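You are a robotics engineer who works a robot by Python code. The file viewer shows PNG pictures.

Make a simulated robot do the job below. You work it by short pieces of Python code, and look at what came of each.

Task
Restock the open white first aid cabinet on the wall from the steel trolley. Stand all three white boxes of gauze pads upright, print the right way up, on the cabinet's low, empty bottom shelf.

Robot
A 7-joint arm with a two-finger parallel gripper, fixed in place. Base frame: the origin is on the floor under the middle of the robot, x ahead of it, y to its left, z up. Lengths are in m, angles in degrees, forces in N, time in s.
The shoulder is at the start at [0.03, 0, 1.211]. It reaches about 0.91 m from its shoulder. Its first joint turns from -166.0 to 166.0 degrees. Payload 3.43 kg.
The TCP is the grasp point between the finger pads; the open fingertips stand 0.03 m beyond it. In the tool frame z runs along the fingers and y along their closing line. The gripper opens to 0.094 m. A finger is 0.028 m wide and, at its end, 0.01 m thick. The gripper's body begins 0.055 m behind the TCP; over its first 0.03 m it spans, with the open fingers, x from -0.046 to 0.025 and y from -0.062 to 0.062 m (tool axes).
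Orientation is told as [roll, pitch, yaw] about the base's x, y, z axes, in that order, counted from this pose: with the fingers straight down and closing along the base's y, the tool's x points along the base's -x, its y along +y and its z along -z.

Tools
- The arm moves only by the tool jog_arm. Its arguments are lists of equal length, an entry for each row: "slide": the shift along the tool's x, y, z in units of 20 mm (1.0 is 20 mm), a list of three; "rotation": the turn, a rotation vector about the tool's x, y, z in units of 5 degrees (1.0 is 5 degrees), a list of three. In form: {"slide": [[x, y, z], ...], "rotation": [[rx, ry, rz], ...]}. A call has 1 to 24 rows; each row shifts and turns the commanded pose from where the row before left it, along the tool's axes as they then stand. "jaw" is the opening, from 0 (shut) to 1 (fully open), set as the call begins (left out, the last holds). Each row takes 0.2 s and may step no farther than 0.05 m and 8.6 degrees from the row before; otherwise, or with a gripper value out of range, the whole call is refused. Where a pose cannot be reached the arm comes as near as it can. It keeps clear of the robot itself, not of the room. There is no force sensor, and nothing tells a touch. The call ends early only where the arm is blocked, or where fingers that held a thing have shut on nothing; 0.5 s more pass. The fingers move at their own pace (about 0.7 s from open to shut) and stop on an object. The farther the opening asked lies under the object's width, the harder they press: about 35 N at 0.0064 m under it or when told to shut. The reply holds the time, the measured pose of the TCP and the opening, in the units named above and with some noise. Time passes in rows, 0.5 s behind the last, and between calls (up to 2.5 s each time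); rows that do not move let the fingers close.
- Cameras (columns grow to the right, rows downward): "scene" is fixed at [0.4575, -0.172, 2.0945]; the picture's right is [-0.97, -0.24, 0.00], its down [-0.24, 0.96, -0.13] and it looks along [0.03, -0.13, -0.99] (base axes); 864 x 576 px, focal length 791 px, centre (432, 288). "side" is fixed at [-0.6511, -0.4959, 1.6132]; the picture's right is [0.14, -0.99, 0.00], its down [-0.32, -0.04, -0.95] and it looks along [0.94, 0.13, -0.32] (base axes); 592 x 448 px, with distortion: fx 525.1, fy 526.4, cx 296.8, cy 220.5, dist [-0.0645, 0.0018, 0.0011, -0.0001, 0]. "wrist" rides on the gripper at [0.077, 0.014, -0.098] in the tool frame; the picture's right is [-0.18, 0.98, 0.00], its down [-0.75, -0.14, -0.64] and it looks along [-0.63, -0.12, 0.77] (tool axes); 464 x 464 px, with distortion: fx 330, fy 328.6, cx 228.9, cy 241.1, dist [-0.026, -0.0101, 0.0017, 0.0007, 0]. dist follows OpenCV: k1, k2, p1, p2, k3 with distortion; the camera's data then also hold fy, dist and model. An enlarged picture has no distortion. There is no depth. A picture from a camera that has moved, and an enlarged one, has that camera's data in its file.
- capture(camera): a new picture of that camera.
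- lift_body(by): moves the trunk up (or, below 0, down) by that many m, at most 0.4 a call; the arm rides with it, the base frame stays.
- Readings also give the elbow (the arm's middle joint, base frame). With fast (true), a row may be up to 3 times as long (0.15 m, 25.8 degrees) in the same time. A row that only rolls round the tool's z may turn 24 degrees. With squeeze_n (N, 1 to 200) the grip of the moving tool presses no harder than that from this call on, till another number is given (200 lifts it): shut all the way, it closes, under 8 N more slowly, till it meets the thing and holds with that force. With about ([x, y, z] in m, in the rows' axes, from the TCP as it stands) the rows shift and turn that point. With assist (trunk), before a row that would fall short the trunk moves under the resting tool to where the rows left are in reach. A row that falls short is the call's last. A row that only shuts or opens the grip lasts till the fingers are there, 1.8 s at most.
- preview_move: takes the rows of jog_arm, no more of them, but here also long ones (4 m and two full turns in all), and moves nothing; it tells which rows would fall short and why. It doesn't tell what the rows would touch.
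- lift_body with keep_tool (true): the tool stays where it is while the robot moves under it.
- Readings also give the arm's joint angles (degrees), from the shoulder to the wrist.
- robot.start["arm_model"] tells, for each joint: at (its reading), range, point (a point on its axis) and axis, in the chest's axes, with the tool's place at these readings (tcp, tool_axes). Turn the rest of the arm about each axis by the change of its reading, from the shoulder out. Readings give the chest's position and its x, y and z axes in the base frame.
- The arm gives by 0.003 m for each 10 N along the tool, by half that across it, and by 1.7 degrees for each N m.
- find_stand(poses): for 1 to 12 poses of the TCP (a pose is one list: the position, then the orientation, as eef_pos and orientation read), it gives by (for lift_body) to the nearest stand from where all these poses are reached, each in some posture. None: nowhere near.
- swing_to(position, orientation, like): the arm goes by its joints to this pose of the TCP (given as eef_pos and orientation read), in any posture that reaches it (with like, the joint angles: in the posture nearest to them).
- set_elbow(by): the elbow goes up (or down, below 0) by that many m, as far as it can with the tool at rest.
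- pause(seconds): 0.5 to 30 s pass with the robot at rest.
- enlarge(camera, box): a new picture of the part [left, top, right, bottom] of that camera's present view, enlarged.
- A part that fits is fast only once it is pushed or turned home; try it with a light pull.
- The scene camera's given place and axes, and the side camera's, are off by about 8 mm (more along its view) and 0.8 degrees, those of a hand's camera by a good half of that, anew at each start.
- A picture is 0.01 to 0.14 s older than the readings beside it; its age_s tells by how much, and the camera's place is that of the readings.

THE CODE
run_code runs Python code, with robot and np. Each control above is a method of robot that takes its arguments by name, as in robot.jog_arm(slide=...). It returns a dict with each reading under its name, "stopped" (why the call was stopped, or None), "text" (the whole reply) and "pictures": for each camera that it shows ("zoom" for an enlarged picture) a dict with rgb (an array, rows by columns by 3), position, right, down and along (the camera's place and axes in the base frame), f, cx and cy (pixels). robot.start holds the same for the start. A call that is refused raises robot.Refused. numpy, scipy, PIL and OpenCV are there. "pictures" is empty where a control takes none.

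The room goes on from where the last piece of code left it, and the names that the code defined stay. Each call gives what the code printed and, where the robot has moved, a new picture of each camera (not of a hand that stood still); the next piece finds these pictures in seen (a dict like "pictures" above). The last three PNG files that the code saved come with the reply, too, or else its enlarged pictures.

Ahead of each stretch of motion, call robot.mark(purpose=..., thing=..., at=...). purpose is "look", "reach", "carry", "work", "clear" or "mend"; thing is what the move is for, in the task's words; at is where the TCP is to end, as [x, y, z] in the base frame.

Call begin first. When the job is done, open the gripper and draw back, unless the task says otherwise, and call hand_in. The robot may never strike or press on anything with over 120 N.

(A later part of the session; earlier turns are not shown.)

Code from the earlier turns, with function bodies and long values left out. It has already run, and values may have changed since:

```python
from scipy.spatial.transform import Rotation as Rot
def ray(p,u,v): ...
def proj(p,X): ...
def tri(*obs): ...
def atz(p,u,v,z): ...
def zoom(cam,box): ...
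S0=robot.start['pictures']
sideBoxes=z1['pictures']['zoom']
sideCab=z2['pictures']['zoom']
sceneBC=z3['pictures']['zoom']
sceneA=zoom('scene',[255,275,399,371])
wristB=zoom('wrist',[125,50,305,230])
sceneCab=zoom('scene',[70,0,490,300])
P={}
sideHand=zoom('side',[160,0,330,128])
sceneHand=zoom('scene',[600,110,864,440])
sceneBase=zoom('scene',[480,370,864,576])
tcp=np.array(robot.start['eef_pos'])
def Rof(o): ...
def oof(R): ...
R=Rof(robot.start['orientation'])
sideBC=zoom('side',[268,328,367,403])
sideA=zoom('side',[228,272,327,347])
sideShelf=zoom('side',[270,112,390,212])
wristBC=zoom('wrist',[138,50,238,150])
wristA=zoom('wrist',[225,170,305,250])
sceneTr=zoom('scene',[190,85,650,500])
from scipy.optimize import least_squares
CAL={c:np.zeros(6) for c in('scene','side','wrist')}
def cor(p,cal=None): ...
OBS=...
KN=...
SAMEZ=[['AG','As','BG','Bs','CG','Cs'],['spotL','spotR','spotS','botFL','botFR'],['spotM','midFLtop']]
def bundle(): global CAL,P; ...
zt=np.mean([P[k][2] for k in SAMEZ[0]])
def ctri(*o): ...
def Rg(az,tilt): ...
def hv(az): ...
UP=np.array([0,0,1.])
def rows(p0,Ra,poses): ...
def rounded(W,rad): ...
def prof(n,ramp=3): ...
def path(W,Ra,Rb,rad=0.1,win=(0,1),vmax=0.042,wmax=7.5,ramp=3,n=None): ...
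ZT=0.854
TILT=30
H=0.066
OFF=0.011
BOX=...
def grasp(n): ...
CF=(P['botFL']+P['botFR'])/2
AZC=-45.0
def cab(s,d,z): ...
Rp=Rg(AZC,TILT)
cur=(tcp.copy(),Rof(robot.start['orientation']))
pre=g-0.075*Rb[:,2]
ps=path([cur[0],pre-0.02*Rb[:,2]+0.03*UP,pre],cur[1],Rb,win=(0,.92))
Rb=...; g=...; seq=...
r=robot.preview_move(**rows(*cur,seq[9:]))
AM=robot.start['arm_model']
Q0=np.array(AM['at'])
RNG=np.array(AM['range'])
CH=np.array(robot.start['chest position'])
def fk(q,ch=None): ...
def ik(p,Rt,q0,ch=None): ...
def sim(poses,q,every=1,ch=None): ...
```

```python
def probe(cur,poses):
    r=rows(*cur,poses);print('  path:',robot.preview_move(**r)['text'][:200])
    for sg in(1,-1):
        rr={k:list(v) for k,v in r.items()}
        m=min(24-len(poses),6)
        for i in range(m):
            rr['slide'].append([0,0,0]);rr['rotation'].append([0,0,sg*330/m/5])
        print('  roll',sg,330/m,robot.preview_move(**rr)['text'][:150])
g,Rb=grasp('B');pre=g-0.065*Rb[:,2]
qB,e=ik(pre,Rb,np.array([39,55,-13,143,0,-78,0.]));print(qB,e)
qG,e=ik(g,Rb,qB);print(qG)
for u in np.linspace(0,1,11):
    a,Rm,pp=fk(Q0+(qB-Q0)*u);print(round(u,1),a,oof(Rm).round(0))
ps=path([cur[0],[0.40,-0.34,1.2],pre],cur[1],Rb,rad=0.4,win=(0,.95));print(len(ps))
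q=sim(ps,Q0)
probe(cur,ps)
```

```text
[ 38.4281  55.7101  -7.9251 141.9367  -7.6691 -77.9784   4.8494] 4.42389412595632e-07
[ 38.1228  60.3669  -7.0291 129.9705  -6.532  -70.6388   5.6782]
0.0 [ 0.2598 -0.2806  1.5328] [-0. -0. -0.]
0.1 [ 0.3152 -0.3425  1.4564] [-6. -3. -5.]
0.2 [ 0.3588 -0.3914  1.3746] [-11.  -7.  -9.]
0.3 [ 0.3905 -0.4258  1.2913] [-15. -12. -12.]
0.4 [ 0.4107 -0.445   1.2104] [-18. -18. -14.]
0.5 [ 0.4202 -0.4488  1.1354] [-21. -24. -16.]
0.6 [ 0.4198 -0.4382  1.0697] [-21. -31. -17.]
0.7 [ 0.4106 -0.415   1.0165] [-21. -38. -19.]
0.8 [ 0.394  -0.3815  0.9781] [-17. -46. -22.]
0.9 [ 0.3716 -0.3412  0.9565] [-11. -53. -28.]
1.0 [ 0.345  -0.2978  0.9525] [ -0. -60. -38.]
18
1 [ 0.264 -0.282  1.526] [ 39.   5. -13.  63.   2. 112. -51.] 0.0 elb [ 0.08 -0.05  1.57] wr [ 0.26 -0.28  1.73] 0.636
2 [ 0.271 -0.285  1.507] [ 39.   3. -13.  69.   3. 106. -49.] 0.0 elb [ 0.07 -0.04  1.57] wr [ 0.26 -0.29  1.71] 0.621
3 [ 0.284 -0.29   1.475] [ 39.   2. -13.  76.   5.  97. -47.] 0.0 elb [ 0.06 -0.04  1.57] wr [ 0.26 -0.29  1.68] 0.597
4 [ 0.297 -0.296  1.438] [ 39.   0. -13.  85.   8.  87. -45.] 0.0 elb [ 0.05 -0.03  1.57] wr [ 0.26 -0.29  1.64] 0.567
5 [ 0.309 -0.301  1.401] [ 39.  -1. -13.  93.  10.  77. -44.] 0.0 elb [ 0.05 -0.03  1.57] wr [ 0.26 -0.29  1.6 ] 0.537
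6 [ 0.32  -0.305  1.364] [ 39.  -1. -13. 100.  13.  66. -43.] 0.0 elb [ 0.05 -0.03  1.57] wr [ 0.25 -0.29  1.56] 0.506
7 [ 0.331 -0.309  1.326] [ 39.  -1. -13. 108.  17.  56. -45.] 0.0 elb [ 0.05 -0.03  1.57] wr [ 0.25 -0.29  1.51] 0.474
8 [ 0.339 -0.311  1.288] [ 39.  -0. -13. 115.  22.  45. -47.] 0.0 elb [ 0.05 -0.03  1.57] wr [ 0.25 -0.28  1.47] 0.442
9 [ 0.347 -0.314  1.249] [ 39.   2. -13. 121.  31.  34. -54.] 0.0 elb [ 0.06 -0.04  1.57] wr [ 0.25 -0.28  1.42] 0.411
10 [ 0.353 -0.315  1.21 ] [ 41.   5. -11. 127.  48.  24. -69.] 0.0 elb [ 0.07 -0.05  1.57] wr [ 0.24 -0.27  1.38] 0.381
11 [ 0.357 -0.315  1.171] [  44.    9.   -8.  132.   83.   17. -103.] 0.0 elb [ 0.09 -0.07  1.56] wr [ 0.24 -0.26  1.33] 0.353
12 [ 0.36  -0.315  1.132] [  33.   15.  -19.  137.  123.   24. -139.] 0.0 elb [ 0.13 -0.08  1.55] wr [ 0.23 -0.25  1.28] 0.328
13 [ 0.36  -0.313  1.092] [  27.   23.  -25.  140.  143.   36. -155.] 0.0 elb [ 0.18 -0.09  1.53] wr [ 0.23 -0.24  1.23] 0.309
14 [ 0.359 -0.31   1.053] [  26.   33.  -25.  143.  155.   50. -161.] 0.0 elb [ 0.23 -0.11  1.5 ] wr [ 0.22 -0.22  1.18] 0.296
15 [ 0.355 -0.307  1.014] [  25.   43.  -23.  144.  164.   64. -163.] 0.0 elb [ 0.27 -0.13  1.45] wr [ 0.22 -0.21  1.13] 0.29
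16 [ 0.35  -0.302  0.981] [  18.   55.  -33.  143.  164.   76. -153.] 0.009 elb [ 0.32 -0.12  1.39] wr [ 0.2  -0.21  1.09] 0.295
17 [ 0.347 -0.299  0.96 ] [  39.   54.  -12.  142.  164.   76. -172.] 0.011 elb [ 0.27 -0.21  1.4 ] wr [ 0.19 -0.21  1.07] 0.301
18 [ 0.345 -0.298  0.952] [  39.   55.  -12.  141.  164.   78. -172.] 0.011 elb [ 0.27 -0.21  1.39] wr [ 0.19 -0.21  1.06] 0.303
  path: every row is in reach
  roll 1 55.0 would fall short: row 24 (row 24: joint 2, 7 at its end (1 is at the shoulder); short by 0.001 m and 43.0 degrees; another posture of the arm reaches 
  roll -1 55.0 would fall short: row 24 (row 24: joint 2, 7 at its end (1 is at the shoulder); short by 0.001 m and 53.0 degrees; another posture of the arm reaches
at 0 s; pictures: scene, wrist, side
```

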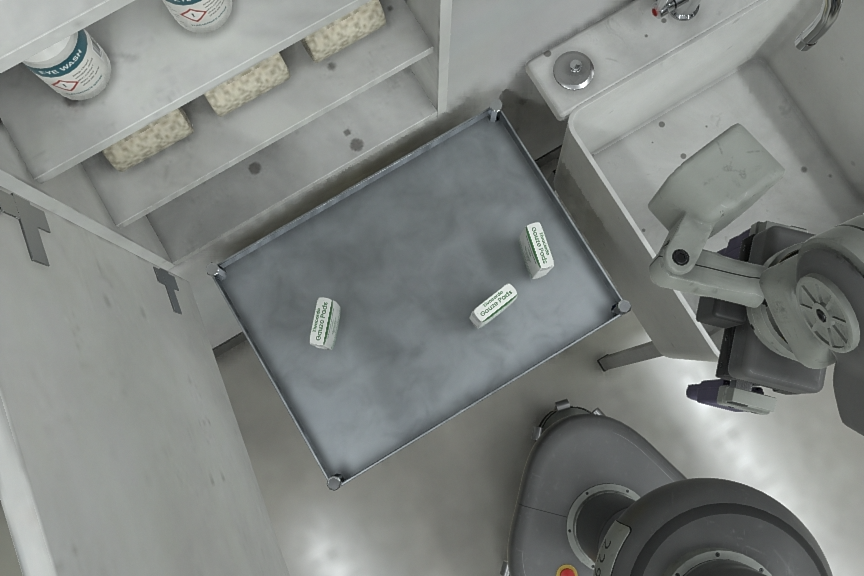

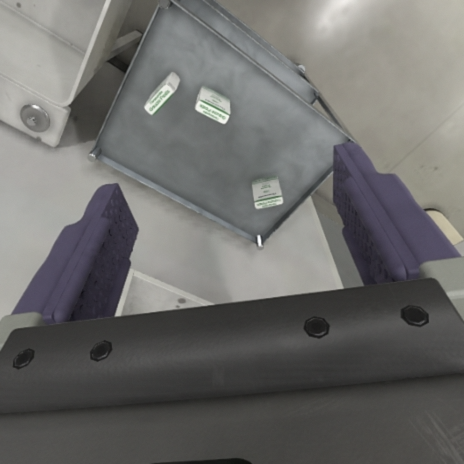

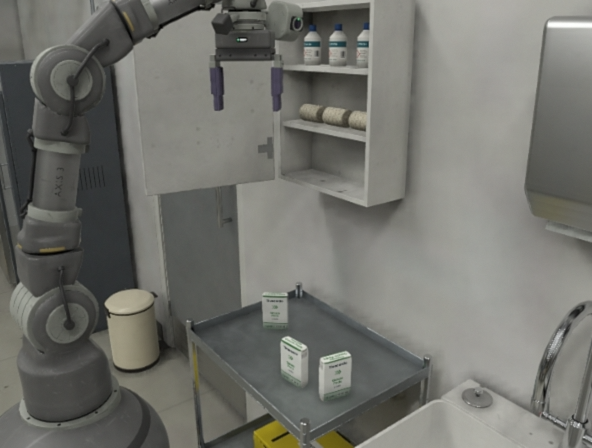

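```python
def path(W,Ra,Rb,rad=0.1,win=(0,1),ywin=None,vmax=0.042,wmax=7.5,ramp=3,n=None):
    f,L=rounded(W,rad);ea=oof(Ra);eb=oof(Rb);ywin=ywin or win
    def ww(u,w):
        x=np.clip((u-w[0])/(w[1]-w[0]),0,1);return 0.5*x+0.5*x*x*(3-2*x)
    for m in ([n] if n else range(2,60)):
        us=prof(m,ramp)
        poses=[(f(u),Rof(ea+(eb-ea)*np.array([ww(u,win),ww(u,win),ww(u,ywin)]))) for u in us]
        r=rows(W[0],Ra,poses)
        if np.linalg.norm(r['slide'],axis=1).max()*.02<=vmax and np.linalg.norm(r['rotation'],axis=1).max()*5<=wmax: break
    return poses
ps=path([cur[0],[0.42,-0.29,1.2],pre],cur[1],Rb,rad=0.4,win=(0,.97),ywin=(0,.65));print(len(ps))
q=sim(ps,Q0)
probe(cur,ps)
print(robot.preview_move(**rows(*cur,ps+[(g,Rb)]))['text'])
```

```text
18
1 [ 0.264 -0.281  1.526] [ 39.   5. -13.  63.   1. 112. -51.] 0.0 elb [ 0.08 -0.05  1.57] wr [ 0.26 -0.28  1.73] 0.636
2 [ 0.273 -0.282  1.507] [ 38.   4. -13.  68.   2. 107. -48.] 0.0 elb [ 0.07 -0.04  1.57] wr [ 0.27 -0.28  1.71] 0.622
3 [ 0.287 -0.282  1.476] [ 38.   2. -12.  76.   3.  99. -45.] 0.0 elb [ 0.06 -0.04  1.57] wr [ 0.27 -0.28  1.68] 0.599
4 [ 0.302 -0.283  1.439] [ 37.   0. -12.  84.   5.  89. -40.] 0.0 elb [ 0.06 -0.03  1.57] wr [ 0.27 -0.28  1.64] 0.57
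5 [ 0.315 -0.285  1.402] [ 37.  -1. -11.  93.   7.  79. -36.] 0.0 elb [ 0.05 -0.02  1.57] wr [ 0.27 -0.28  1.6 ] 0.538
6 [ 0.328 -0.286  1.364] [ 36.  -2. -11. 101.   8.  67. -32.] 0.0 elb [ 0.04 -0.02  1.58] wr [ 0.27 -0.27  1.56] 0.504
7 [ 0.339 -0.287  1.327] [ 36.  -3. -10. 109.  10.  55. -29.] 0.0 elb [ 0.04 -0.02  1.58] wr [ 0.27 -0.26  1.52] 0.469
8 [ 0.349 -0.288  1.288] [ 36.  -3. -10. 117.  12.  42. -26.] 0.0 elb [ 0.04 -0.02  1.58] wr [ 0.27 -0.25  1.47] 0.432
9 [ 0.357 -0.289  1.25 ] [ 35.  -1.  -9. 124.  15.  28. -25.] 0.0 elb [ 0.05 -0.02  1.57] wr [ 0.27 -0.23  1.43] 0.396
10 [ 0.363 -0.29   1.211] [ 35.   1.  -8. 131.  24.  13. -30.] 0.0 elb [ 0.06 -0.03  1.57] wr [ 0.26 -0.22  1.38] 0.362
11 [ 0.367 -0.291  1.171] [ 72.   7.  31. 136.  10.  -3. -14.] 0.0 elb [ 0.07 -0.07  1.57] wr [ 0.26 -0.21  1.33] 0.332
12 [ 0.369 -0.292  1.132] [ 70.  14.  30. 141.  10. -19. -16.] 0.0 elb [ 0.09 -0.11  1.56] wr [ 0.25 -0.2   1.27] 0.308
13 [ 0.368 -0.293  1.092] [ 69.  23.  29. 144.   7. -35. -17.] 0.0 elb [ 0.11 -0.16  1.53] wr [ 0.24 -0.2   1.22] 0.291
14 [ 0.365 -0.295  1.053] [ 68.  33.  27. 145.   4. -49. -18.] 0.0 elb [ 0.13 -0.21  1.5 ] wr [ 0.23 -0.19  1.17] 0.283
15 [ 0.36  -0.296  1.014] [ 67.  44.  24. 145.  -0. -61. -20.] 0.0 elb [ 0.15 -0.25  1.45] wr [ 0.22 -0.19  1.13] 0.284
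16 [ 0.353 -0.297  0.98 ] [ 67.  52.  21. 144.  -5. -70. -21.] 0.0 elb [ 0.16 -0.28  1.41] wr [ 0.21 -0.19  1.08] 0.291
17 [ 0.347 -0.298  0.96 ] [ 67.  57.  20. 142.  -7. -74. -21.] 0.0 elb [ 0.17 -0.29  1.38] wr [ 0.21 -0.19  1.06] 0.298
18 [ 0.345 -0.298  0.952] [ 67.  58.  19. 142.  -8. -74. -22.] 0.0 elb [ 0.17 -0.3   1.37] wr [ 0.2  -0.19  1.05] 0.3
  path: every row is in reach
  roll 1 55.0 would fall short: row 24 (row 24: joint 2, 7 at its end (1 is at the shoulder); short by 0.001 m and 43.0 degrees; another posture of the arm reaches 
  roll -1 55.0 would fall short: row 24 (row 24: joint 2, 7 at its end (1 is at the shoulder); short by 0.001 m and 53.0 degrees; another posture of the arm reaches 
every row is in reach
at 0 s; pictures: scene, wrist, side
```

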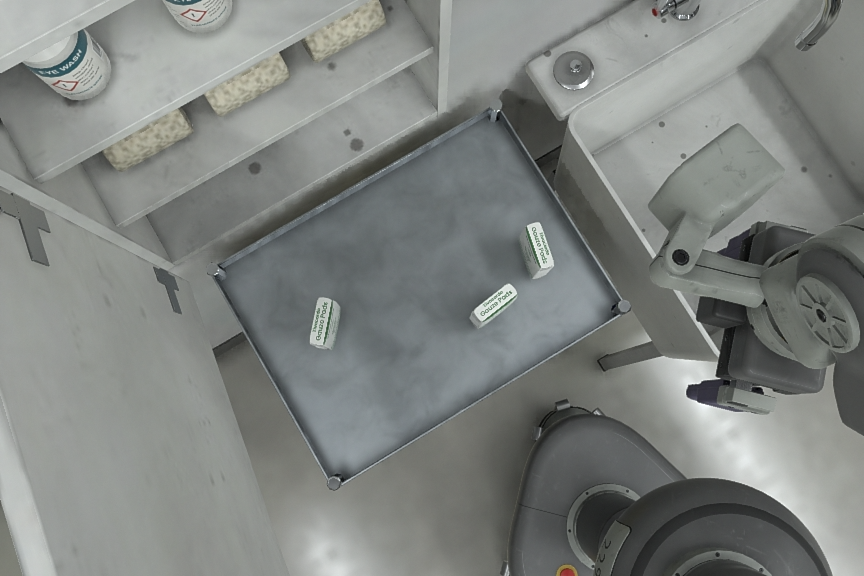

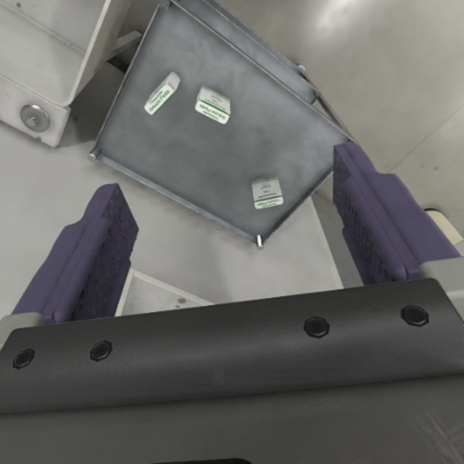

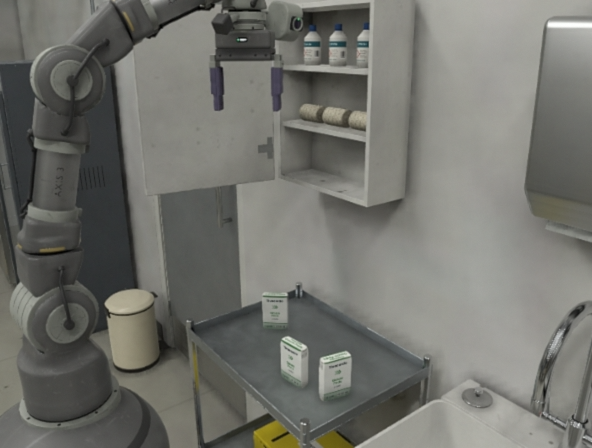

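```python
def go(poses,**kw):
    global cur,last
    r=robot.jog_arm(**rows(*cur,poses),**kw);last=r
    print(r['text']); 
    m=(np.array(r['eef_pos']),Rof(r['orientation']))
    print('err',m[0]-poses[-1][0],Rot.from_matrix(poses[-1][1].T@m[1]).as_rotvec(degrees=True).round(2),'stopped',r['stopped'])
    cur=poses[-1] if (r['stopped'] is None and np.linalg.norm(m[0]-poses[-1][0])<0.004) else m
    return r
ps=path([cur[0],[0.43,-0.315,1.2],pre],cur[1],Rb,rad=0.4,win=(0,.97),ywin=(0,.65))
t=robot.preview_move(**rows(*cur,ps+[(g,Rb)]))['text'];print(t)
assert t.startswith('every')
robot.mark(purpose='reach',thing='first box of gauze pads',at=g.tolist())
r=go(ps,jaw=1.0)
```

```text
every row is in reach
time_s: 4.8
eef_pos: [0.345, -0.2962, 0.9536]
orientation: [-0.1, -60.2, -37.8]
grip_width: 0.094
joint angles: [78.4, 62.4, 29.4, 142.2, -7.4, -73.3, -33.1]
elbow: [0.1158, -0.3248, 1.3491]
joints allow a turn about the tool's z of: [280.0, -270.0]
trunk travel left (down, up): [-0.22, 0.37]
chest position: [-0.0006, -0.0011, 1.2099]
chest axes: [[1.0, 0.0, -0.0001], [0.0, 1.0, 0.0002], [0.0001, -0.0002, 1.0]]
err [0.     0.0016 0.0011] [-0.07 -0.2  -0.1 ] stopped None
at 5 s; pictures: scene, wrist, side
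```

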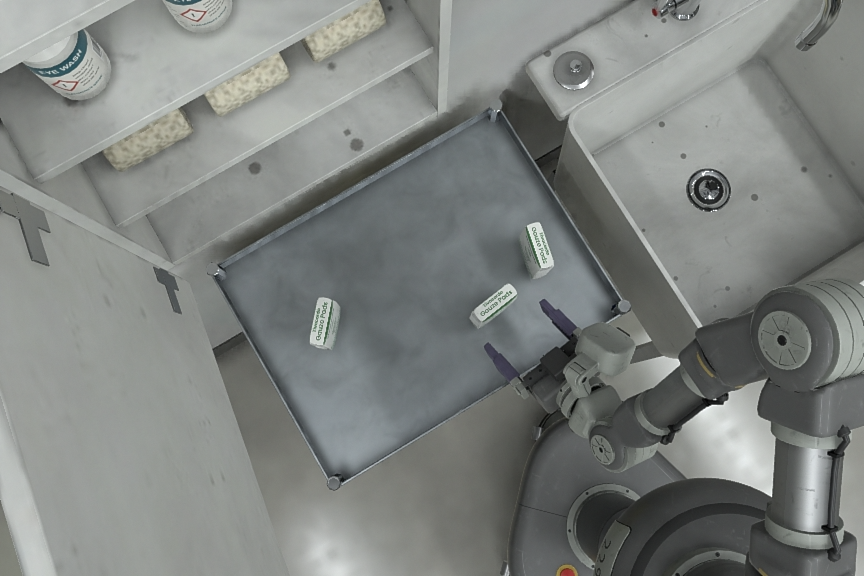

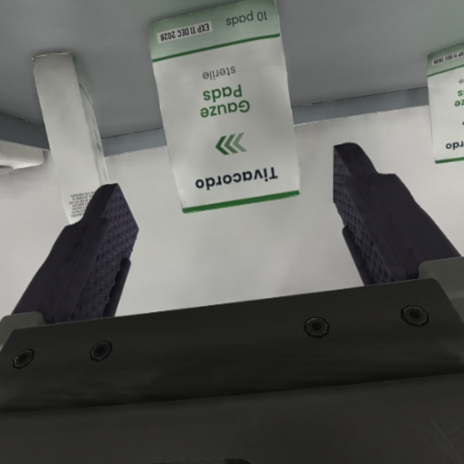

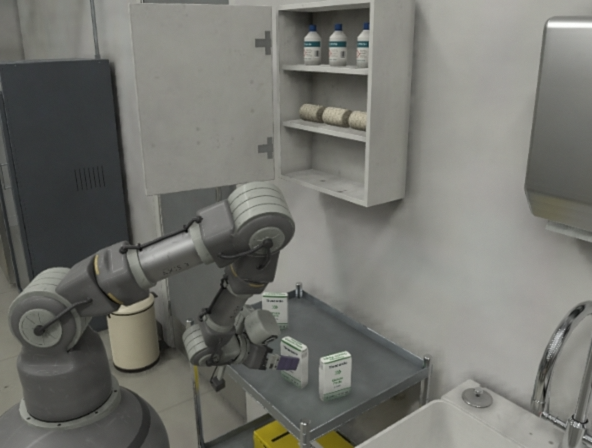

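```python
def zoom(cam,box):
    global last
    last=robot.enlarge(camera=cam,box=box);p=last['pictures']['zoom'];p['cam']=cam;return p
def cap(cam):
    global last
    last=robot.capture(camera=cam);p=last['pictures'][cam];p['cam']=cam;return p
w1=cap('wrist');print(last['text'])
side1=zoom('side',[195,305,320,400])
scene1=zoom('scene',[460,275,650,425])
wrist1=zoom('wrist',[90,0,370,240])
print(last['text'])
```

```text
taken
1.61 times; it has an f, cx and cy of its own
at 5 s; pictures: 034_zoom.png, 035_zoom.png, 036_zoom.png
```

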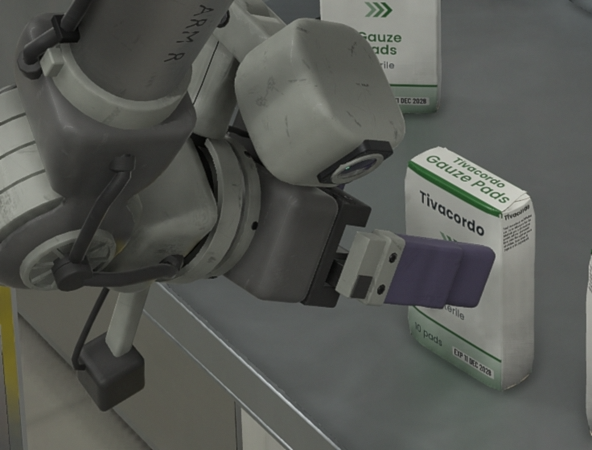

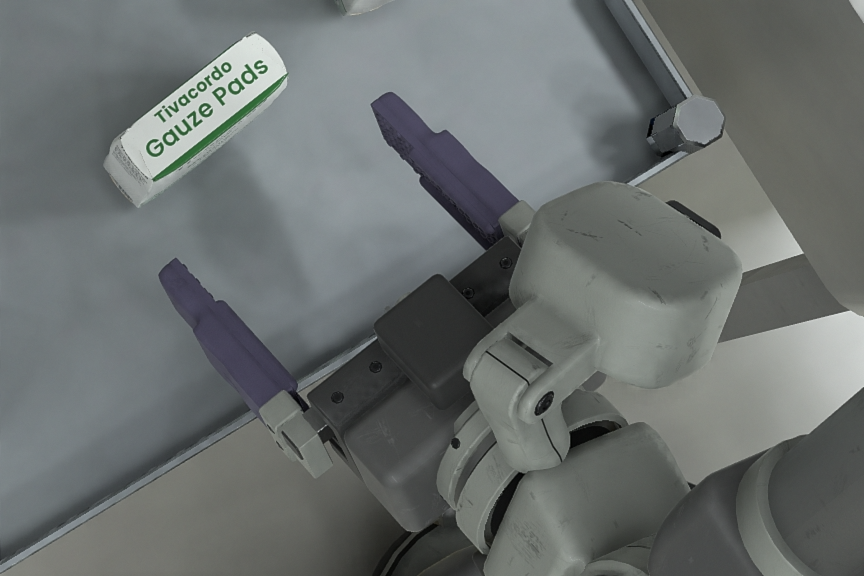

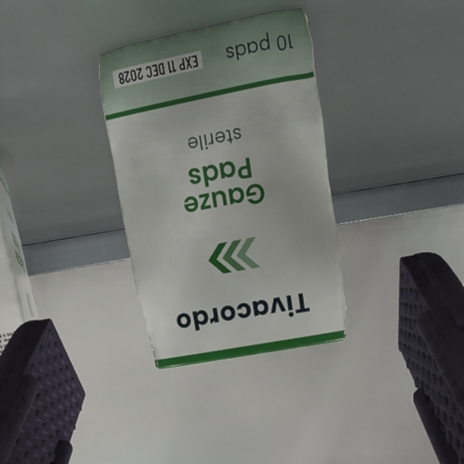

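```python
Rs=Rof(robot.start['orientation']);W0=S0['wrist']
Mc=Rs.T@np.stack([W0['right'],W0['down'],W0['along']],1);tc=Rs.T@(W0['position']-tcp)
def toolpose(p):
    M=np.stack([p['right'],p['down'],p['along']],1);Rt=Rot.from_matrix(M@Mc.T).as_matrix();return np.array(p['position'])-Rt@tc,Rt
print(tc)
for p in (w1,wrist1,seen['wrist']): a,b=toolpose(p);print(a,oof(b))
T0=(tcp,Rs);T1=toolpose(wrist1)
OBS.update({'BT':[(sideBC,97,111),(wrist1,303,306)],'Bo':[(sideBC,171,158),(wrist1,184,320),(wristBC,315,234)],'Bchev':[(sideBC,148,185),(wrist1,208,260),(wristBC,342,238)],
 'BlineL':[(sideBC,80,247),(wrist1,313,75)],'BlineR':[(sideBC,197,321),(wrist1,106,118)],
 'BstrL':[(sideBC,79,72),(wrist1,344,335),(sceneBC,307,468)],'BstrR':[(sideBC,197,136),(wrist1,157,363),(sceneBC,441,363)]})
KN[:]=KN[:2]+[(scene1,168,265,T1[0]+T1[1]@[-.012,.052,.03],.0015),(scene1,381,97,T1[0]+T1[1]@[-.012,-.052,.03],.0015),(side1,486,277,T1[0]+T1[1]@[0,-.056,.03],.0015)]
# symmetric features on the hand: name -> (prior, sigma, [(pic, toolpose, ysign, u, v)])
HF={'scrO':([.02,.042,-.064],[.01,.01,.01],[(sideHand,T0,1,211,198),(sideHand,T0,-1,368,197),(W0,T0,1,415,315),(W0,T0,-1,23,359)]),
    'scrI':([.02,.023,-.064],[.01,.01,.01],[(sideHand,T0,1,247,197.5),(sideHand,T0,-1,333,197),(W0,T0,1,316,327),(W0,T0,-1,100,350)]),
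    'tipI':([.012,.047,.03],[.003,.001,.001],[(wrist1,T1,1,400,257),(wrist1,T1,-1,51,319)])}
def bundle(show=None):
    global CAL,P
    names=list(OBS);X0=[P[k] if k in P else tri(*[(cor(p),u,v) for p,u,v in OBS[k]])[0] for k in names]+[HF[k][0] for k in HF];alln=names+list(HF)
    def un(x): return {c:x[6*i:6*i+6] for i,c in enumerate(('scene','side','wrist'))},dict(zip(alln,x[18:].reshape(-1,3)))
    def f(x):
        cal,Q=un(x);r=[]
        for c,s in(('scene',1),('side',1),('wrist',.55)):
            r+=list(cal[c]/(s*np.array([.005,.005,.009,.008,.008,.008])))
        cache={}
        def res(p,X,u,v,sg):
            if id(p) not in cache: cache[id(p)]=cor(p,cal)
            q=cache[id(p)];d=np.linalg.norm(X-q['position'])
            if sg is None: sg=0.0007 if p['cam']!='wrist' else 0.0008+0.0015*d
            return list((proj(q,X)[0]-[u,v])/q['f']*d/sg)
        for k in names:
            for p,u,v in OBS[k]: r+=res(p,Q[k],u,v,None)
        for p,u,v,X,sg in KN: r+=res(p,X,u,v,sg)
        for k,(m,sg,ob) in HF.items():
            r+=list((Q[k]-m)/sg)
            for p,T,s,u,v in ob: r+=res(p,T[0]+T[1]@(Q[k]*[1,s,1]),u,v,.0004 if p['cam']=='wrist' else .001)
        for g_ in SAMEZ:
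            z=np.array([Q[k][2] for k in g_]);r+=list((z-z.mean())/0.0007)
        return np.array(r)
    s=least_squares(f,np.r_[CAL['scene'],CAL['side'],CAL['wrist'],np.ravel(X0)])
    CAL,Q=un(s.x);P.update(Q)
    sd=np.sqrt(np.diag(np.linalg.inv(s.jac.T@s.jac)))[18:].reshape(-1,3)
    print('cost',s.cost,len(s.fun),'max',np.abs(s.fun).max())
    for c in CAL: print(c,CAL[c][:3],np.degrees(CAL[c][3:]))
    for k,e in zip(alln,sd):
        if show is None or any(k.startswith(a) for a in show): print(k,Q[k],e)
OBS['AbotL']=[(sideA,213,340),(wristA,300,34)];OBS['AbotR']=[(sideA,355,342),(wristA,156,63)]
OBS['BbotL']=[(sideBC,82,290),(wrist1,303,9)];OBS['BbotR']=[(sideBC,197,358),(wrist1,101,54)]
bundle()
def boxes():
    zt=np.mean([P[k][2] for k in SAMEZ[0]])
    for n,p,cs in(('A',sceneA,[(381,137),(466,152),(410,420),(328,404)]),('B',sceneBC,[(275,424),(408,321),(441,364),(306,469)]),('C',sceneBC,[(474,101),(526,86),(581,249),(529,263)])):
        X=np.array([atz(cor(p),u,v,zt-0.002) for u,v in cs]);d=P[n+'s']-P[n+'G'];az=(np.degrees(np.arctan2(d[1],d[0]))+90+180)%360-180
        BOX[n]=(X.mean(0),az);print(n,BOX[n])
boxes()
def ontool(p,T,u,v,ax,val):
    o,d=ray(cor(p),u,v);o=T[1].T@(o-T[0]);d=T[1].T@d;return o+d*(val-o[ax])/d[ax]
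for uv in[(103,411),(144,388),(143,360),(78,375),(80,345)]:
    print('cam',uv,[(T1[1]@ontool(side1,T1,*uv,1,y))[2].round(4) for y in (0,0.005,0.03)],ontool(side1,T1,*uv,1,0.003))
```

```text
[ 0.0761  0.0137 -0.0987]
[ 0.3457 -0.2975  0.9527] [ -0.1795 -60.0292 -37.7233]
[ 0.3457 -0.2975  0.9527] [ -0.1795 -60.0292 -37.7233]
[ 0.3457 -0.2975  0.9527] [ -0.1795 -60.0292 -37.7233]
cost 10.628624779169405 196 max 1.5670544803879076
scene [-0.0007 -0.0017 -0.0126] [ 0.7183 -0.0308 -0.0925]
side [-0.0002 -0.0015 -0.0062] [-0.2153  0.0356  0.3693]
wrist [ 0.0008 -0.0006 -0.0024] [-0.085   0.1784  0.2009]
AG [ 0.6437 -0.2246  0.948 ] [0.0014 0.0012 0.0012]
As [ 0.6467 -0.2766  0.9481] [0.0013 0.0012 0.0012]
BG [ 0.4178 -0.3182  0.948 ] [0.0009 0.0008 0.0012]
Bs [ 0.386  -0.3597  0.9477] [0.0009 0.0008 0.0012]
CG [ 0.3734 -0.4606  0.9479] [0.001  0.0009 0.0012]
Cs [ 0.3466 -0.4158  0.9478] [0.001  0.0008 0.0012]
postBL [ 0.8393 -0.2913  0.8931] [0.0019 0.0016 0.0018]
spotL [ 0.7116 -0.3751  1.2614] [0.0018 0.0014 0.0011]
spotR [ 0.609  -0.4282  1.2616] [0.0017 0.0011 0.0011]
spotS [ 0.6227 -0.4394  1.2615] [0.0017 0.0012 0.0011]
spotM [ 0.6243 -0.4504  1.4105] [0.0021 0.0012 0.0012]
botFL [ 0.768  -0.2513  1.2614] [0.002  0.0015 0.0011]
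botFR [ 0.532  -0.4875  1.2614] [0.0016 0.001  0.001 ]
midFLtop [ 0.773  -0.2578  1.4102] [0.0023 0.0016 0.0013]
midFLbot [ 0.7735 -0.2578  1.3983] [0.0023 0.0016 0.0014]
BT [ 0.4061 -0.3149  0.9343] [0.0014 0.0009 0.0013]
Bo [ 0.381  -0.348   0.9319] [0.0011 0.0009 0.0012]
Bchev [ 0.3885 -0.338   0.9139] [0.0012 0.0009 0.0013]
BlineL [ 0.4146 -0.3055  0.8643] [0.0017 0.0009 0.0015]
BlineR [ 0.373  -0.3591  0.8637] [0.0013 0.0009 0.0014]
BstrL [ 0.4155 -0.3064  0.9459] [0.0009 0.0008 0.0012]
BstrR [ 0.3752 -0.359   0.946 ] [0.0008 0.0008 0.0012]
AbotL [ 0.6357 -0.2168  0.841 ] [0.004  0.0015 0.003 ]
AbotR [ 0.6364 -0.2855  0.8446] [0.0039 0.0014 0.0029]
BbotL [ 0.4137 -0.3061  0.8449] [0.0018 0.0009 0.0016]
BbotR [ 0.3757 -0.3587  0.8441] [0.0013 0.001  0.0015]
scrO [ 0.0242  0.039  -0.0639] [0.0015 0.0006 0.001 ]
scrI [ 0.0244  0.0213 -0.0639] [0.0015 0.0004 0.001 ]
tipI [0.0132 0.0475 0.0299] [0.0012 0.0005 0.0009]
A (array([ 0.6467, -0.2498,  0.9459]), np.float64(3.314464979241336))
B (array([ 0.4035, -0.3392,  0.9459]), np.float64(-37.446331553834824))
C (array([ 0.3593, -0.4392,  0.9459]), np.float64(-149.20005296072975))
cam (103, 411) [np.float64(-0.0216), np.float64(-0.026), np.float64(-0.0482)] [ 0.0978  0.003  -0.1212]
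cam (144, 388) [np.float64(-0.0212), np.float64(-0.0257), np.float64(-0.0478)] [ 0.0863  0.003  -0.1018]
cam (143, 360) [np.float64(-0.0067), np.float64(-0.011), np.float64(-0.0327)] [ 0.0734  0.003  -0.1088]
cam (78, 375) [np.float64(0.0032), np.float64(-0.0011), np.float64(-0.0225)] [ 0.0821  0.003  -0.1436]
cam (80, 345) [np.float64(0.0175), np.float64(0.0133), np.float64(-0.0076)] [ 0.0687  0.003  -0.149 ]
at 5 s; pictures: none, as the robot has not moved
```

```python
ZT=0.844;H=0.060;OFF=0.013
g,Rb=grasp('B');print(g)
for z in(0.865,0.875):
  for uv in[(100,512),(330,368),(660,168)]:
    X=atz(cor(scene1),*uv,z);print(z,X,'ahead',(X-g)@hv(BOX['B'][1]),'left',(X-g)@hv(BOX['B'][1]+90),'n',X@hv(-45))
  for uv in[(160,285),(335,445)]:
    X=atz(cor(side1),*uv,z);print('  side',X,'n',X@hv(-45))
CF=(P['botFL']+P['botFR'])/2;d=P['botFL']-P['botFR'];AZC=np.degrees(np.arctan2(d[1],d[0]))-90;print(CF,AZC,np.linalg.norm(d))
Rp=Rg(AZC,TILT)
for s in(0,-.099):
    pp=cab(s,-0.06,H+.02)
    ps=path([g,g+0.16*UP+0.02*hv(-38),cab(s,-0.15,H+.02),pp],Rb,Rp,rad=0.12,win=(.15,.9));print(len(ps))
    print(robot.preview_move(**rows(*cur,[(g,Rb)]+ps+[(cab(s,.028,H),Rp)]))['text'])
    sim(ps,np.array(r['joint angles']),2)
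```

```text
[ 0.3931 -0.3313  0.904 ]
0.865 [ 0.4022 -0.1798  0.865 ] ahead -0.08492417454612822 left 0.12572711964961394 n 0.41151774148634
0.865 [ 0.3251 -0.2589  0.865 ] ahead -0.0980689205656525 left 0.01610128793857176 n 0.41289790656138
0.865 [ 0.212  -0.3715  0.865 ] ahead -0.1193258747697541 left -0.1420649888294526 n 0.4126171349646074
  side [ 0.4127 -0.1737  0.865 ] n 0.41459249923452285
  side [ 0.297  -0.2897  0.865 ] n 0.4148911760541791
0.875 [ 0.4026 -0.1798  0.875 ] ahead -0.08460512554429699 left 0.1260521645641557 n 0.41179129311491103
0.875 [ 0.3261 -0.2582  0.875 ] ahead -0.09764405880060781 left 0.0173088004303254 n 0.4131603481175264
0.875 [ 0.214  -0.3699  0.875 ] ahead -0.11872989847282762 left -0.13958426719640818 n 0.41288183667994144
  side [ 0.3984 -0.178   0.875 ] n 0.4075708814499638
  side [ 0.2844 -0.2924  0.875 ] n 0.4078655842855346
[ 0.65   -0.3694  1.2614] -44.98181915067802 0.3339064640062595
16
every row is in reach
1 [ 0.394 -0.332  0.912] [ 75.  68.  29. 129.  -7. -66. -33.] 0.0 elb [ 0.14 -0.33  1.31] wr [ 0.25 -0.22  1.01] 0.372
3 [ 0.4   -0.336  0.968] [ 76.  59.  33. 132.  -2. -61. -32.] 0.0 elb [ 0.13 -0.31  1.37] wr [ 0.26 -0.23  1.07] 0.352
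5 [ 0.415 -0.335  1.047] [ 76.  45.  38. 135.   7. -53. -31.] 0.0 elb [ 0.12 -0.27  1.45] wr [ 0.28 -0.22  1.15] 0.339
7 [ 0.44  -0.325  1.123] [ 74.  32.  42. 134.  20. -43. -31.] 0.0 elb [ 0.11 -0.2   1.5 ] wr [ 0.3  -0.21  1.23] 0.346
9 [ 0.472 -0.306  1.194] [ 68.  21.  42. 129.  37. -33. -38.] 0.0 elb [ 0.11 -0.14  1.54] wr [ 0.34 -0.19  1.3 ] 0.373
11 [ 0.507 -0.287  1.264] [ 60.  14.  39. 120.  65. -26. -59.] 0.0 elb [ 0.11 -0.09  1.56] wr [ 0.38 -0.16  1.37] 0.416
13 [ 0.558 -0.291  1.324] [ 57.  17.  42. 105.  90. -30. -86.] 0.0 elb [ 0.12 -0.1   1.55] wr [ 0.43 -0.17  1.43] 0.487
15 [ 0.602 -0.321  1.341] [ 55.  25.  42.  92.  96. -34. -98.] 0.0 elb [ 0.15 -0.13  1.53] wr [ 0.48 -0.2   1.44] 0.541
16 [ 0.608 -0.327  1.341] [ 54.  27.  42.  90.  96. -34. -99.] 0.0 elb [ 0.16 -0.14  1.52] wr [ 0.48 -0.2   1.44] 0.547
15
every row is in reach
1 [ 0.394 -0.332  0.912] [ 75.  68.  29. 129.  -7. -66. -33.] 0.0 elb [ 0.14 -0.33  1.31] wr [ 0.25 -0.22  1.01] 0.372
3 [ 0.4   -0.336  0.969] [ 76.  59.  33. 133.  -2. -61. -32.] 0.0 elb [ 0.13 -0.31  1.37] wr [ 0.26 -0.23  1.07] 0.351
5 [ 0.411 -0.34   1.051] [ 77.  44.  38. 135.   6. -52. -31.] 0.0 elb [ 0.11 -0.26  1.45] wr [ 0.27 -0.23  1.15] 0.338
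7 [ 0.426 -0.341  1.132] [ 77.  30.  42. 134.  17. -40. -29.] 0.0 elb [ 0.1  -0.2   1.51] wr [ 0.29 -0.23  1.23] 0.345
9 [ 0.444 -0.338  1.212] [ 74.  17.  41. 129.  30. -26. -33.] 0.0 elb [ 0.09 -0.12  1.55] wr [ 0.31 -0.22  1.31] 0.372
11 [ 0.469 -0.343  1.29 ] [ 64.  10.  32. 119.  61. -15. -59.] 0.0 elb [ 0.09 -0.08  1.56] wr [ 0.34 -0.22  1.39] 0.422
13 [ 0.516 -0.376  1.338] [ 65.  16.  37. 103.  98. -18. -99.] 0.0 elb [ 0.1  -0.11  1.55] wr [ 0.39 -0.25  1.44] 0.496
15 [ 0.538 -0.397  1.341] [  65.   21.   38.   96.  102.  -21. -106.] 0.0 elb [ 0.12 -0.13  1.54] wr [ 0.41 -0.27  1.44] 0.524
at 5 s; pictures: scene, wrist, side
```

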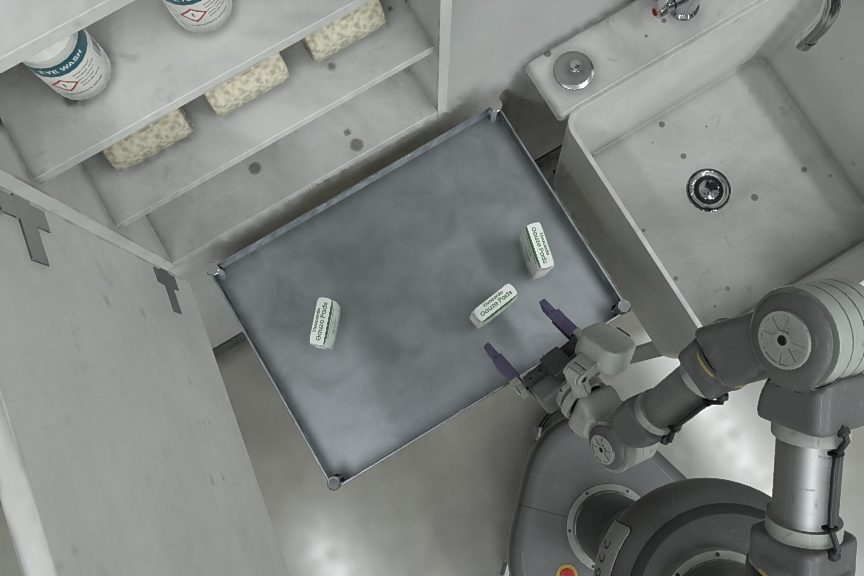

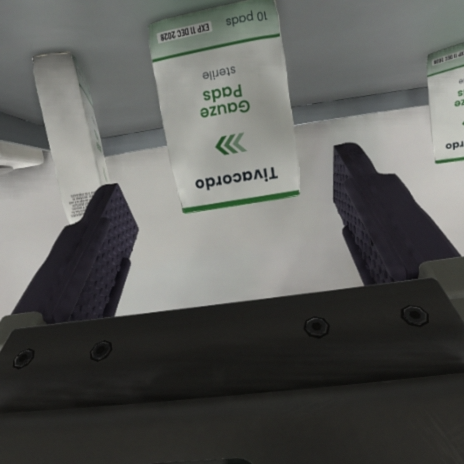

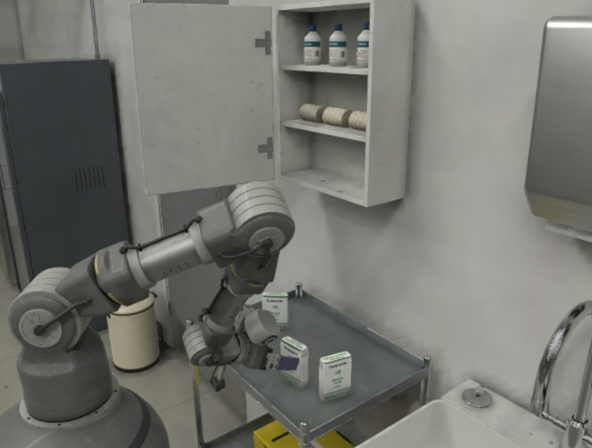

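```python
robot.mark(purpose='reach',thing='first box of gauze pads',at=g.tolist())
r=go(path([cur[0],g],cur[1],Rb,n=5,ramp=2.5,win=(0,.6)))
wOpenB=cap('wrist')
r=go([cur],jaw=0.0,squeeze_n=14)
wHeldB=cap('wrist')
sideG=zoom('side',[240,320,339,395]);sceneG=zoom('scene',[435,265,579,361])
```

```text
time_s: 6.4
eef_pos: [0.393, -0.3321, 0.9042]
orientation: [-0.1, -60.1, -37.5]
grip_width: 0.094
joint angles: [74.7, 69.5, 28.5, 128.2, -7.6, -66.8, -33.2]
elbow: [0.1399, -0.3336, 1.3078]
joints allow a turn about the tool's z of: [280.0, -270.0]
trunk travel left (down, up): [-0.22, 0.37]
chest position: [-0.0001, 0.0001, 1.2084]
chest axes: [[1.0, 0.0, -0.0001], [0.0, 1.0, 0.0002], [0.0001, -0.0002, 1.0]]
err [-0.0001 -0.0008  0.0002] [ 0.15 -0.1   0.03] stopped None
time_s: 8.2
eef_pos: [0.3924, -0.3311, 0.9047]
orientation: [0.2, -60.2, -37.7]
grip_width: 0.0742
joint angles: [74.8, 69.4, 28.5, 128.3, -7.7, -66.8, -33.1]
elbow: [0.1396, -0.3364, 1.3092]
joints allow a turn about the tool's z of: [280.0, -270.0]
trunk travel left (down, up): [-0.22, 0.37]
chest position: [-0.0002, 0.0002, 1.2084]
chest axes: [[1.0, -0.0001, -0.0001], [0.0001, 1.0, 0.0002], [0.0001, -0.0002, 1.0]]
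err [-0.0007  0.0002  0.0007] [ 0.02 -0.2   0.13] stopped None
at 8 s; pictures: scene, wrist, side, 044_zoom.png, 045_zoom.png
```

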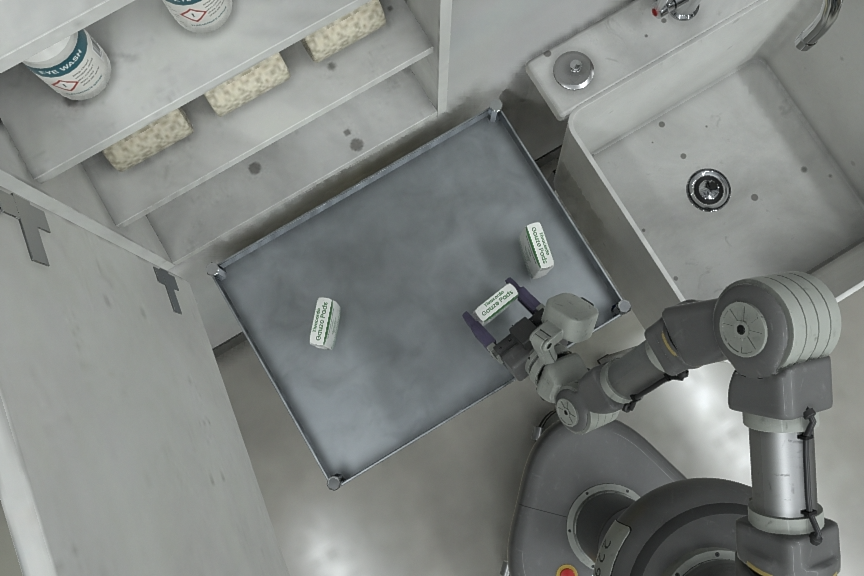

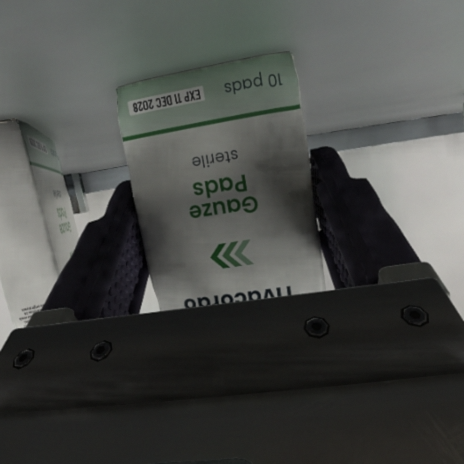

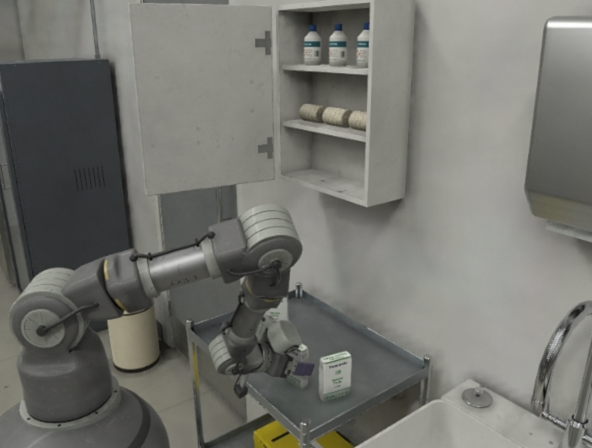

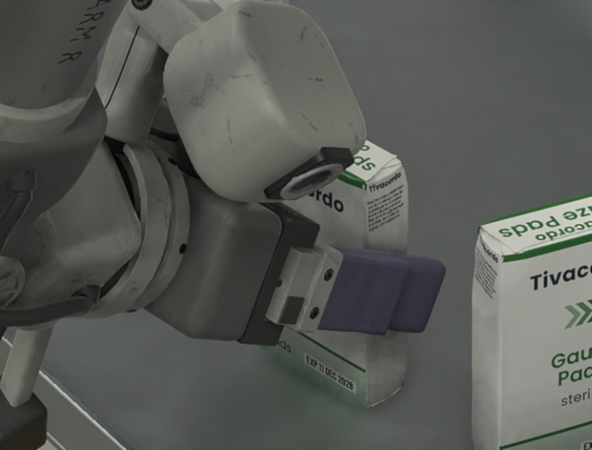

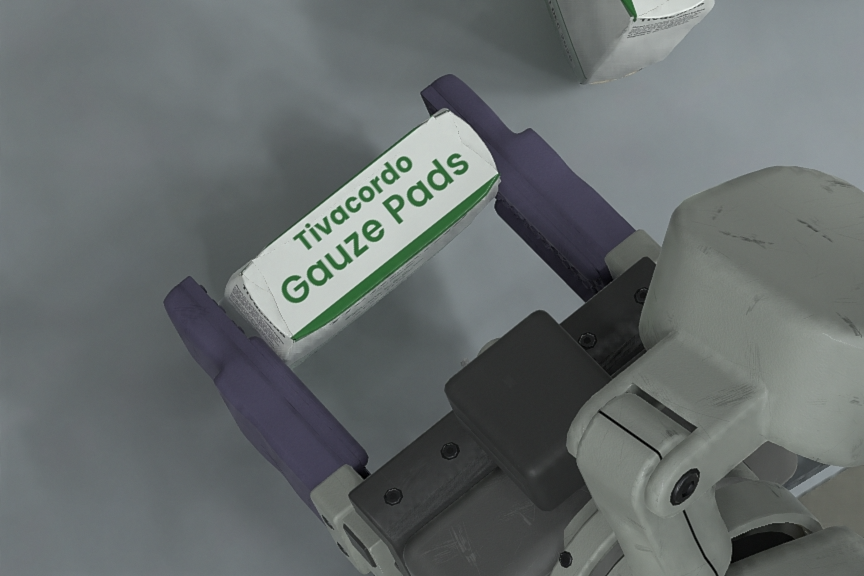

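```python
TgB=toolpose(wHeldB);print(TgB[0],oof(TgB[1]))
s=0
ps=path([g,g+0.16*UP+0.02*hv(-38),cab(s,-0.14,H+.02),cab(s,-0.055,H+.02)],Rb,Rp,rad=0.12,win=(.15,.9))
robot.mark(purpose='carry',thing='first box of gauze pads',at=cab(s,.028,H).tolist())
r=go(ps)
w2=cap('wrist');T2=toolpose(w2)
side2=zoom('side',[262,105,382,205]);scene2=zoom('scene',[190,90,430,270])
```

```text
[ 0.3929 -0.3325  0.9058] [  0.1679 -60.14   -37.6747]
time_s: 11.9
eef_pos: [0.6098, -0.3292, 1.344]
orientation: [0.0, -60.1, -45.1]
grip_width: 0.0742
joint angles: [50.7, 25.9, 36.7, 89.2, 99.1, -32.2, -100.6]
elbow: [0.1647, -0.1274, 1.5249]
joints allow a turn about the tool's z of: [310.0, -70.0]
trunk travel left (down, up): [-0.22, 0.37]
chest position: [0.0011, 0.0001, 1.2104]
chest axes: [[1.0, 0.0, -0.0002], [0.0, 1.0, 0.0001], [0.0002, -0.0001, 1.0]]
err [-0.0013  0.0013  0.0026] [ 0.1  -0.1   0.06] stopped None
at 12 s; pictures: scene, wrist, side, 049_zoom.png, 050_zoom.png
```

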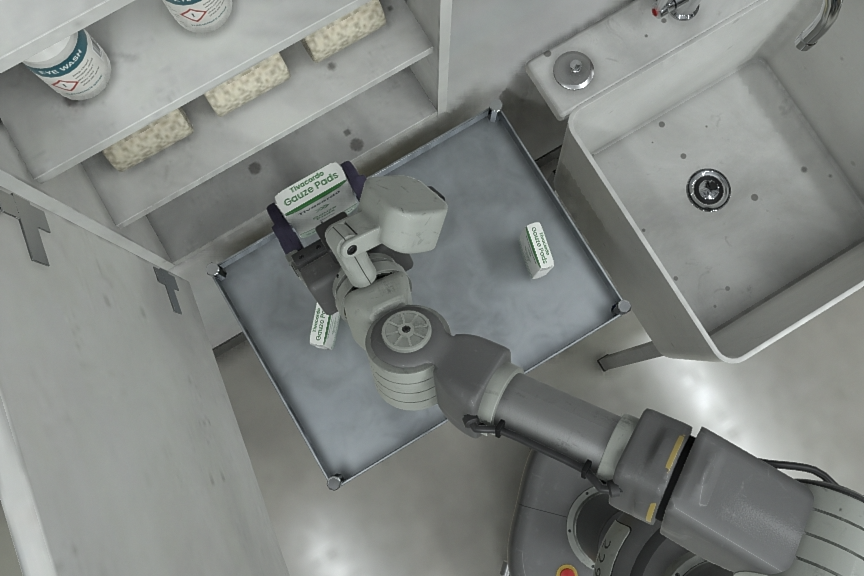

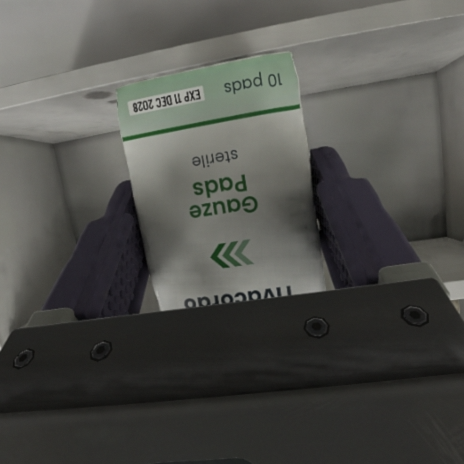

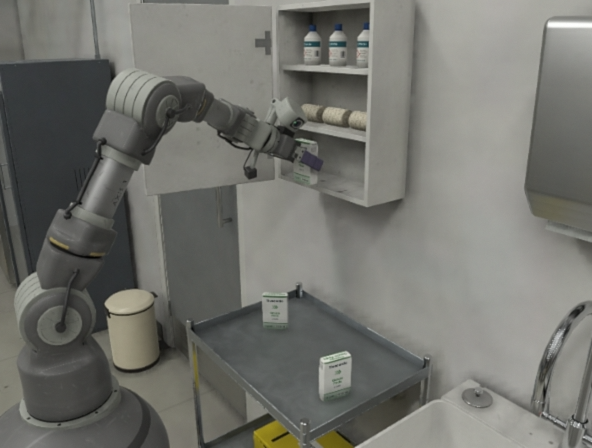

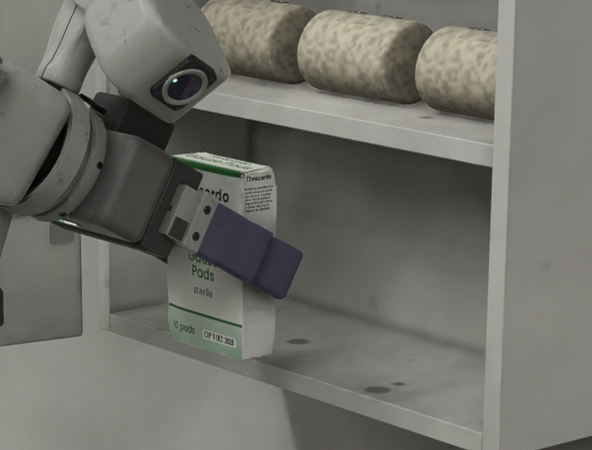

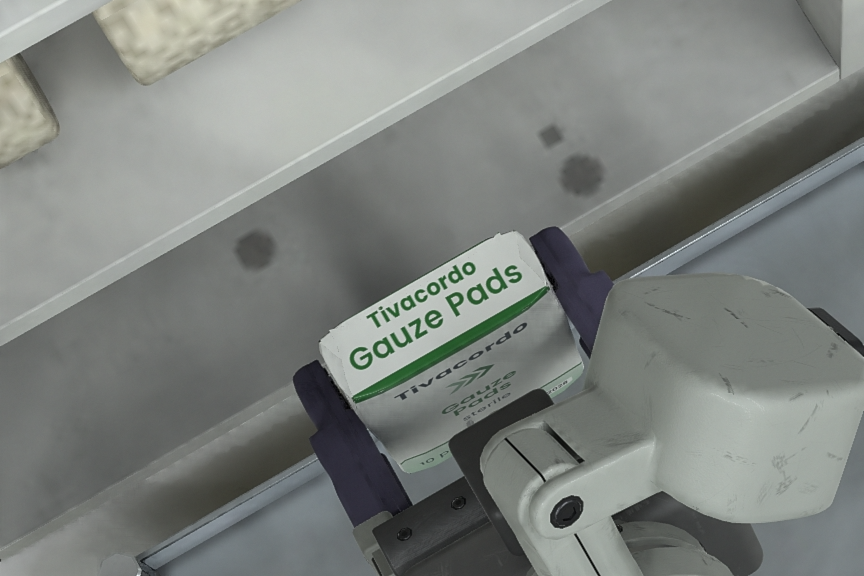

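```python
w2=cap('wrist');T2=toolpose(w2);print(T2[0],oof(T2[1]),cur[0])
wz2=zoom('wrist',[0,40,140,180]);wz3=zoom('wrist',[300,0,464,320])
print(toolpose(wz2)[0])
def mv(X,Ta,Tb): return Tb[0]+Tb[1]@Ta[1].T@(X-Ta[0])
for k in('BG','Bs','BstrL','BstrR','BlineL','BlineR','BbotL','BbotR'):
    X=mv(P[k],TgB,T2);print(k,X,proj(cor(scene2),X).round(0),proj(cor(side2),X).round(0),proj(cor(w2),X).round(0))
for k in('spotR','spotS'): print(k,proj(cor(wz2),P[k]))
print(proj(cor(side2),T2[0]+T2[1]@[0,-.046,.03]))
```

```text
[ 0.6118 -0.3318  1.3413] [  0.0722 -59.9216 -44.9752] [ 0.6111 -0.3305  1.3414]
[ 0.6118 -0.3318  1.3413]
BG [ 0.6384 -0.3209  1.3834] [[351. 358.]] [[192. 159.]] [[306. 313.]]
Bs [ 0.6015 -0.358   1.3831] [[505. 269.]] [[250. 173.]] [[189. 326.]]
BstrL [ 0.6377 -0.309   1.3813] [[344. 399.]] [[170. 162.]] [[328. 314.]]
BstrR [ 0.5909 -0.3559  1.3815] [[539. 286.]] [[244. 179.]] [[170. 333.]]
BlineL [ 0.6366 -0.3077  1.2997] [[393. 463.]] [[169. 305.]] [[303. 104.]]
BlineR [ 0.5884 -0.3556  1.2991] [[574. 359.]] [[243. 330.]] [[123. 136.]]
BbotL [ 0.6356 -0.3082  1.2803] [[406. 474.]] [[170. 339.]] [[293.  47.]]
BbotR [ 0.5911 -0.3555  1.2796] [[572. 372.]] [[243. 363.]] [[120.  83.]]
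spotR [[320.3421 197.0744]]
spotS [[372.2265 217.2968]]
[[294.4522 278.4984]]
at 12 s; pictures: 053_zoom.png, 054_zoom.png
```

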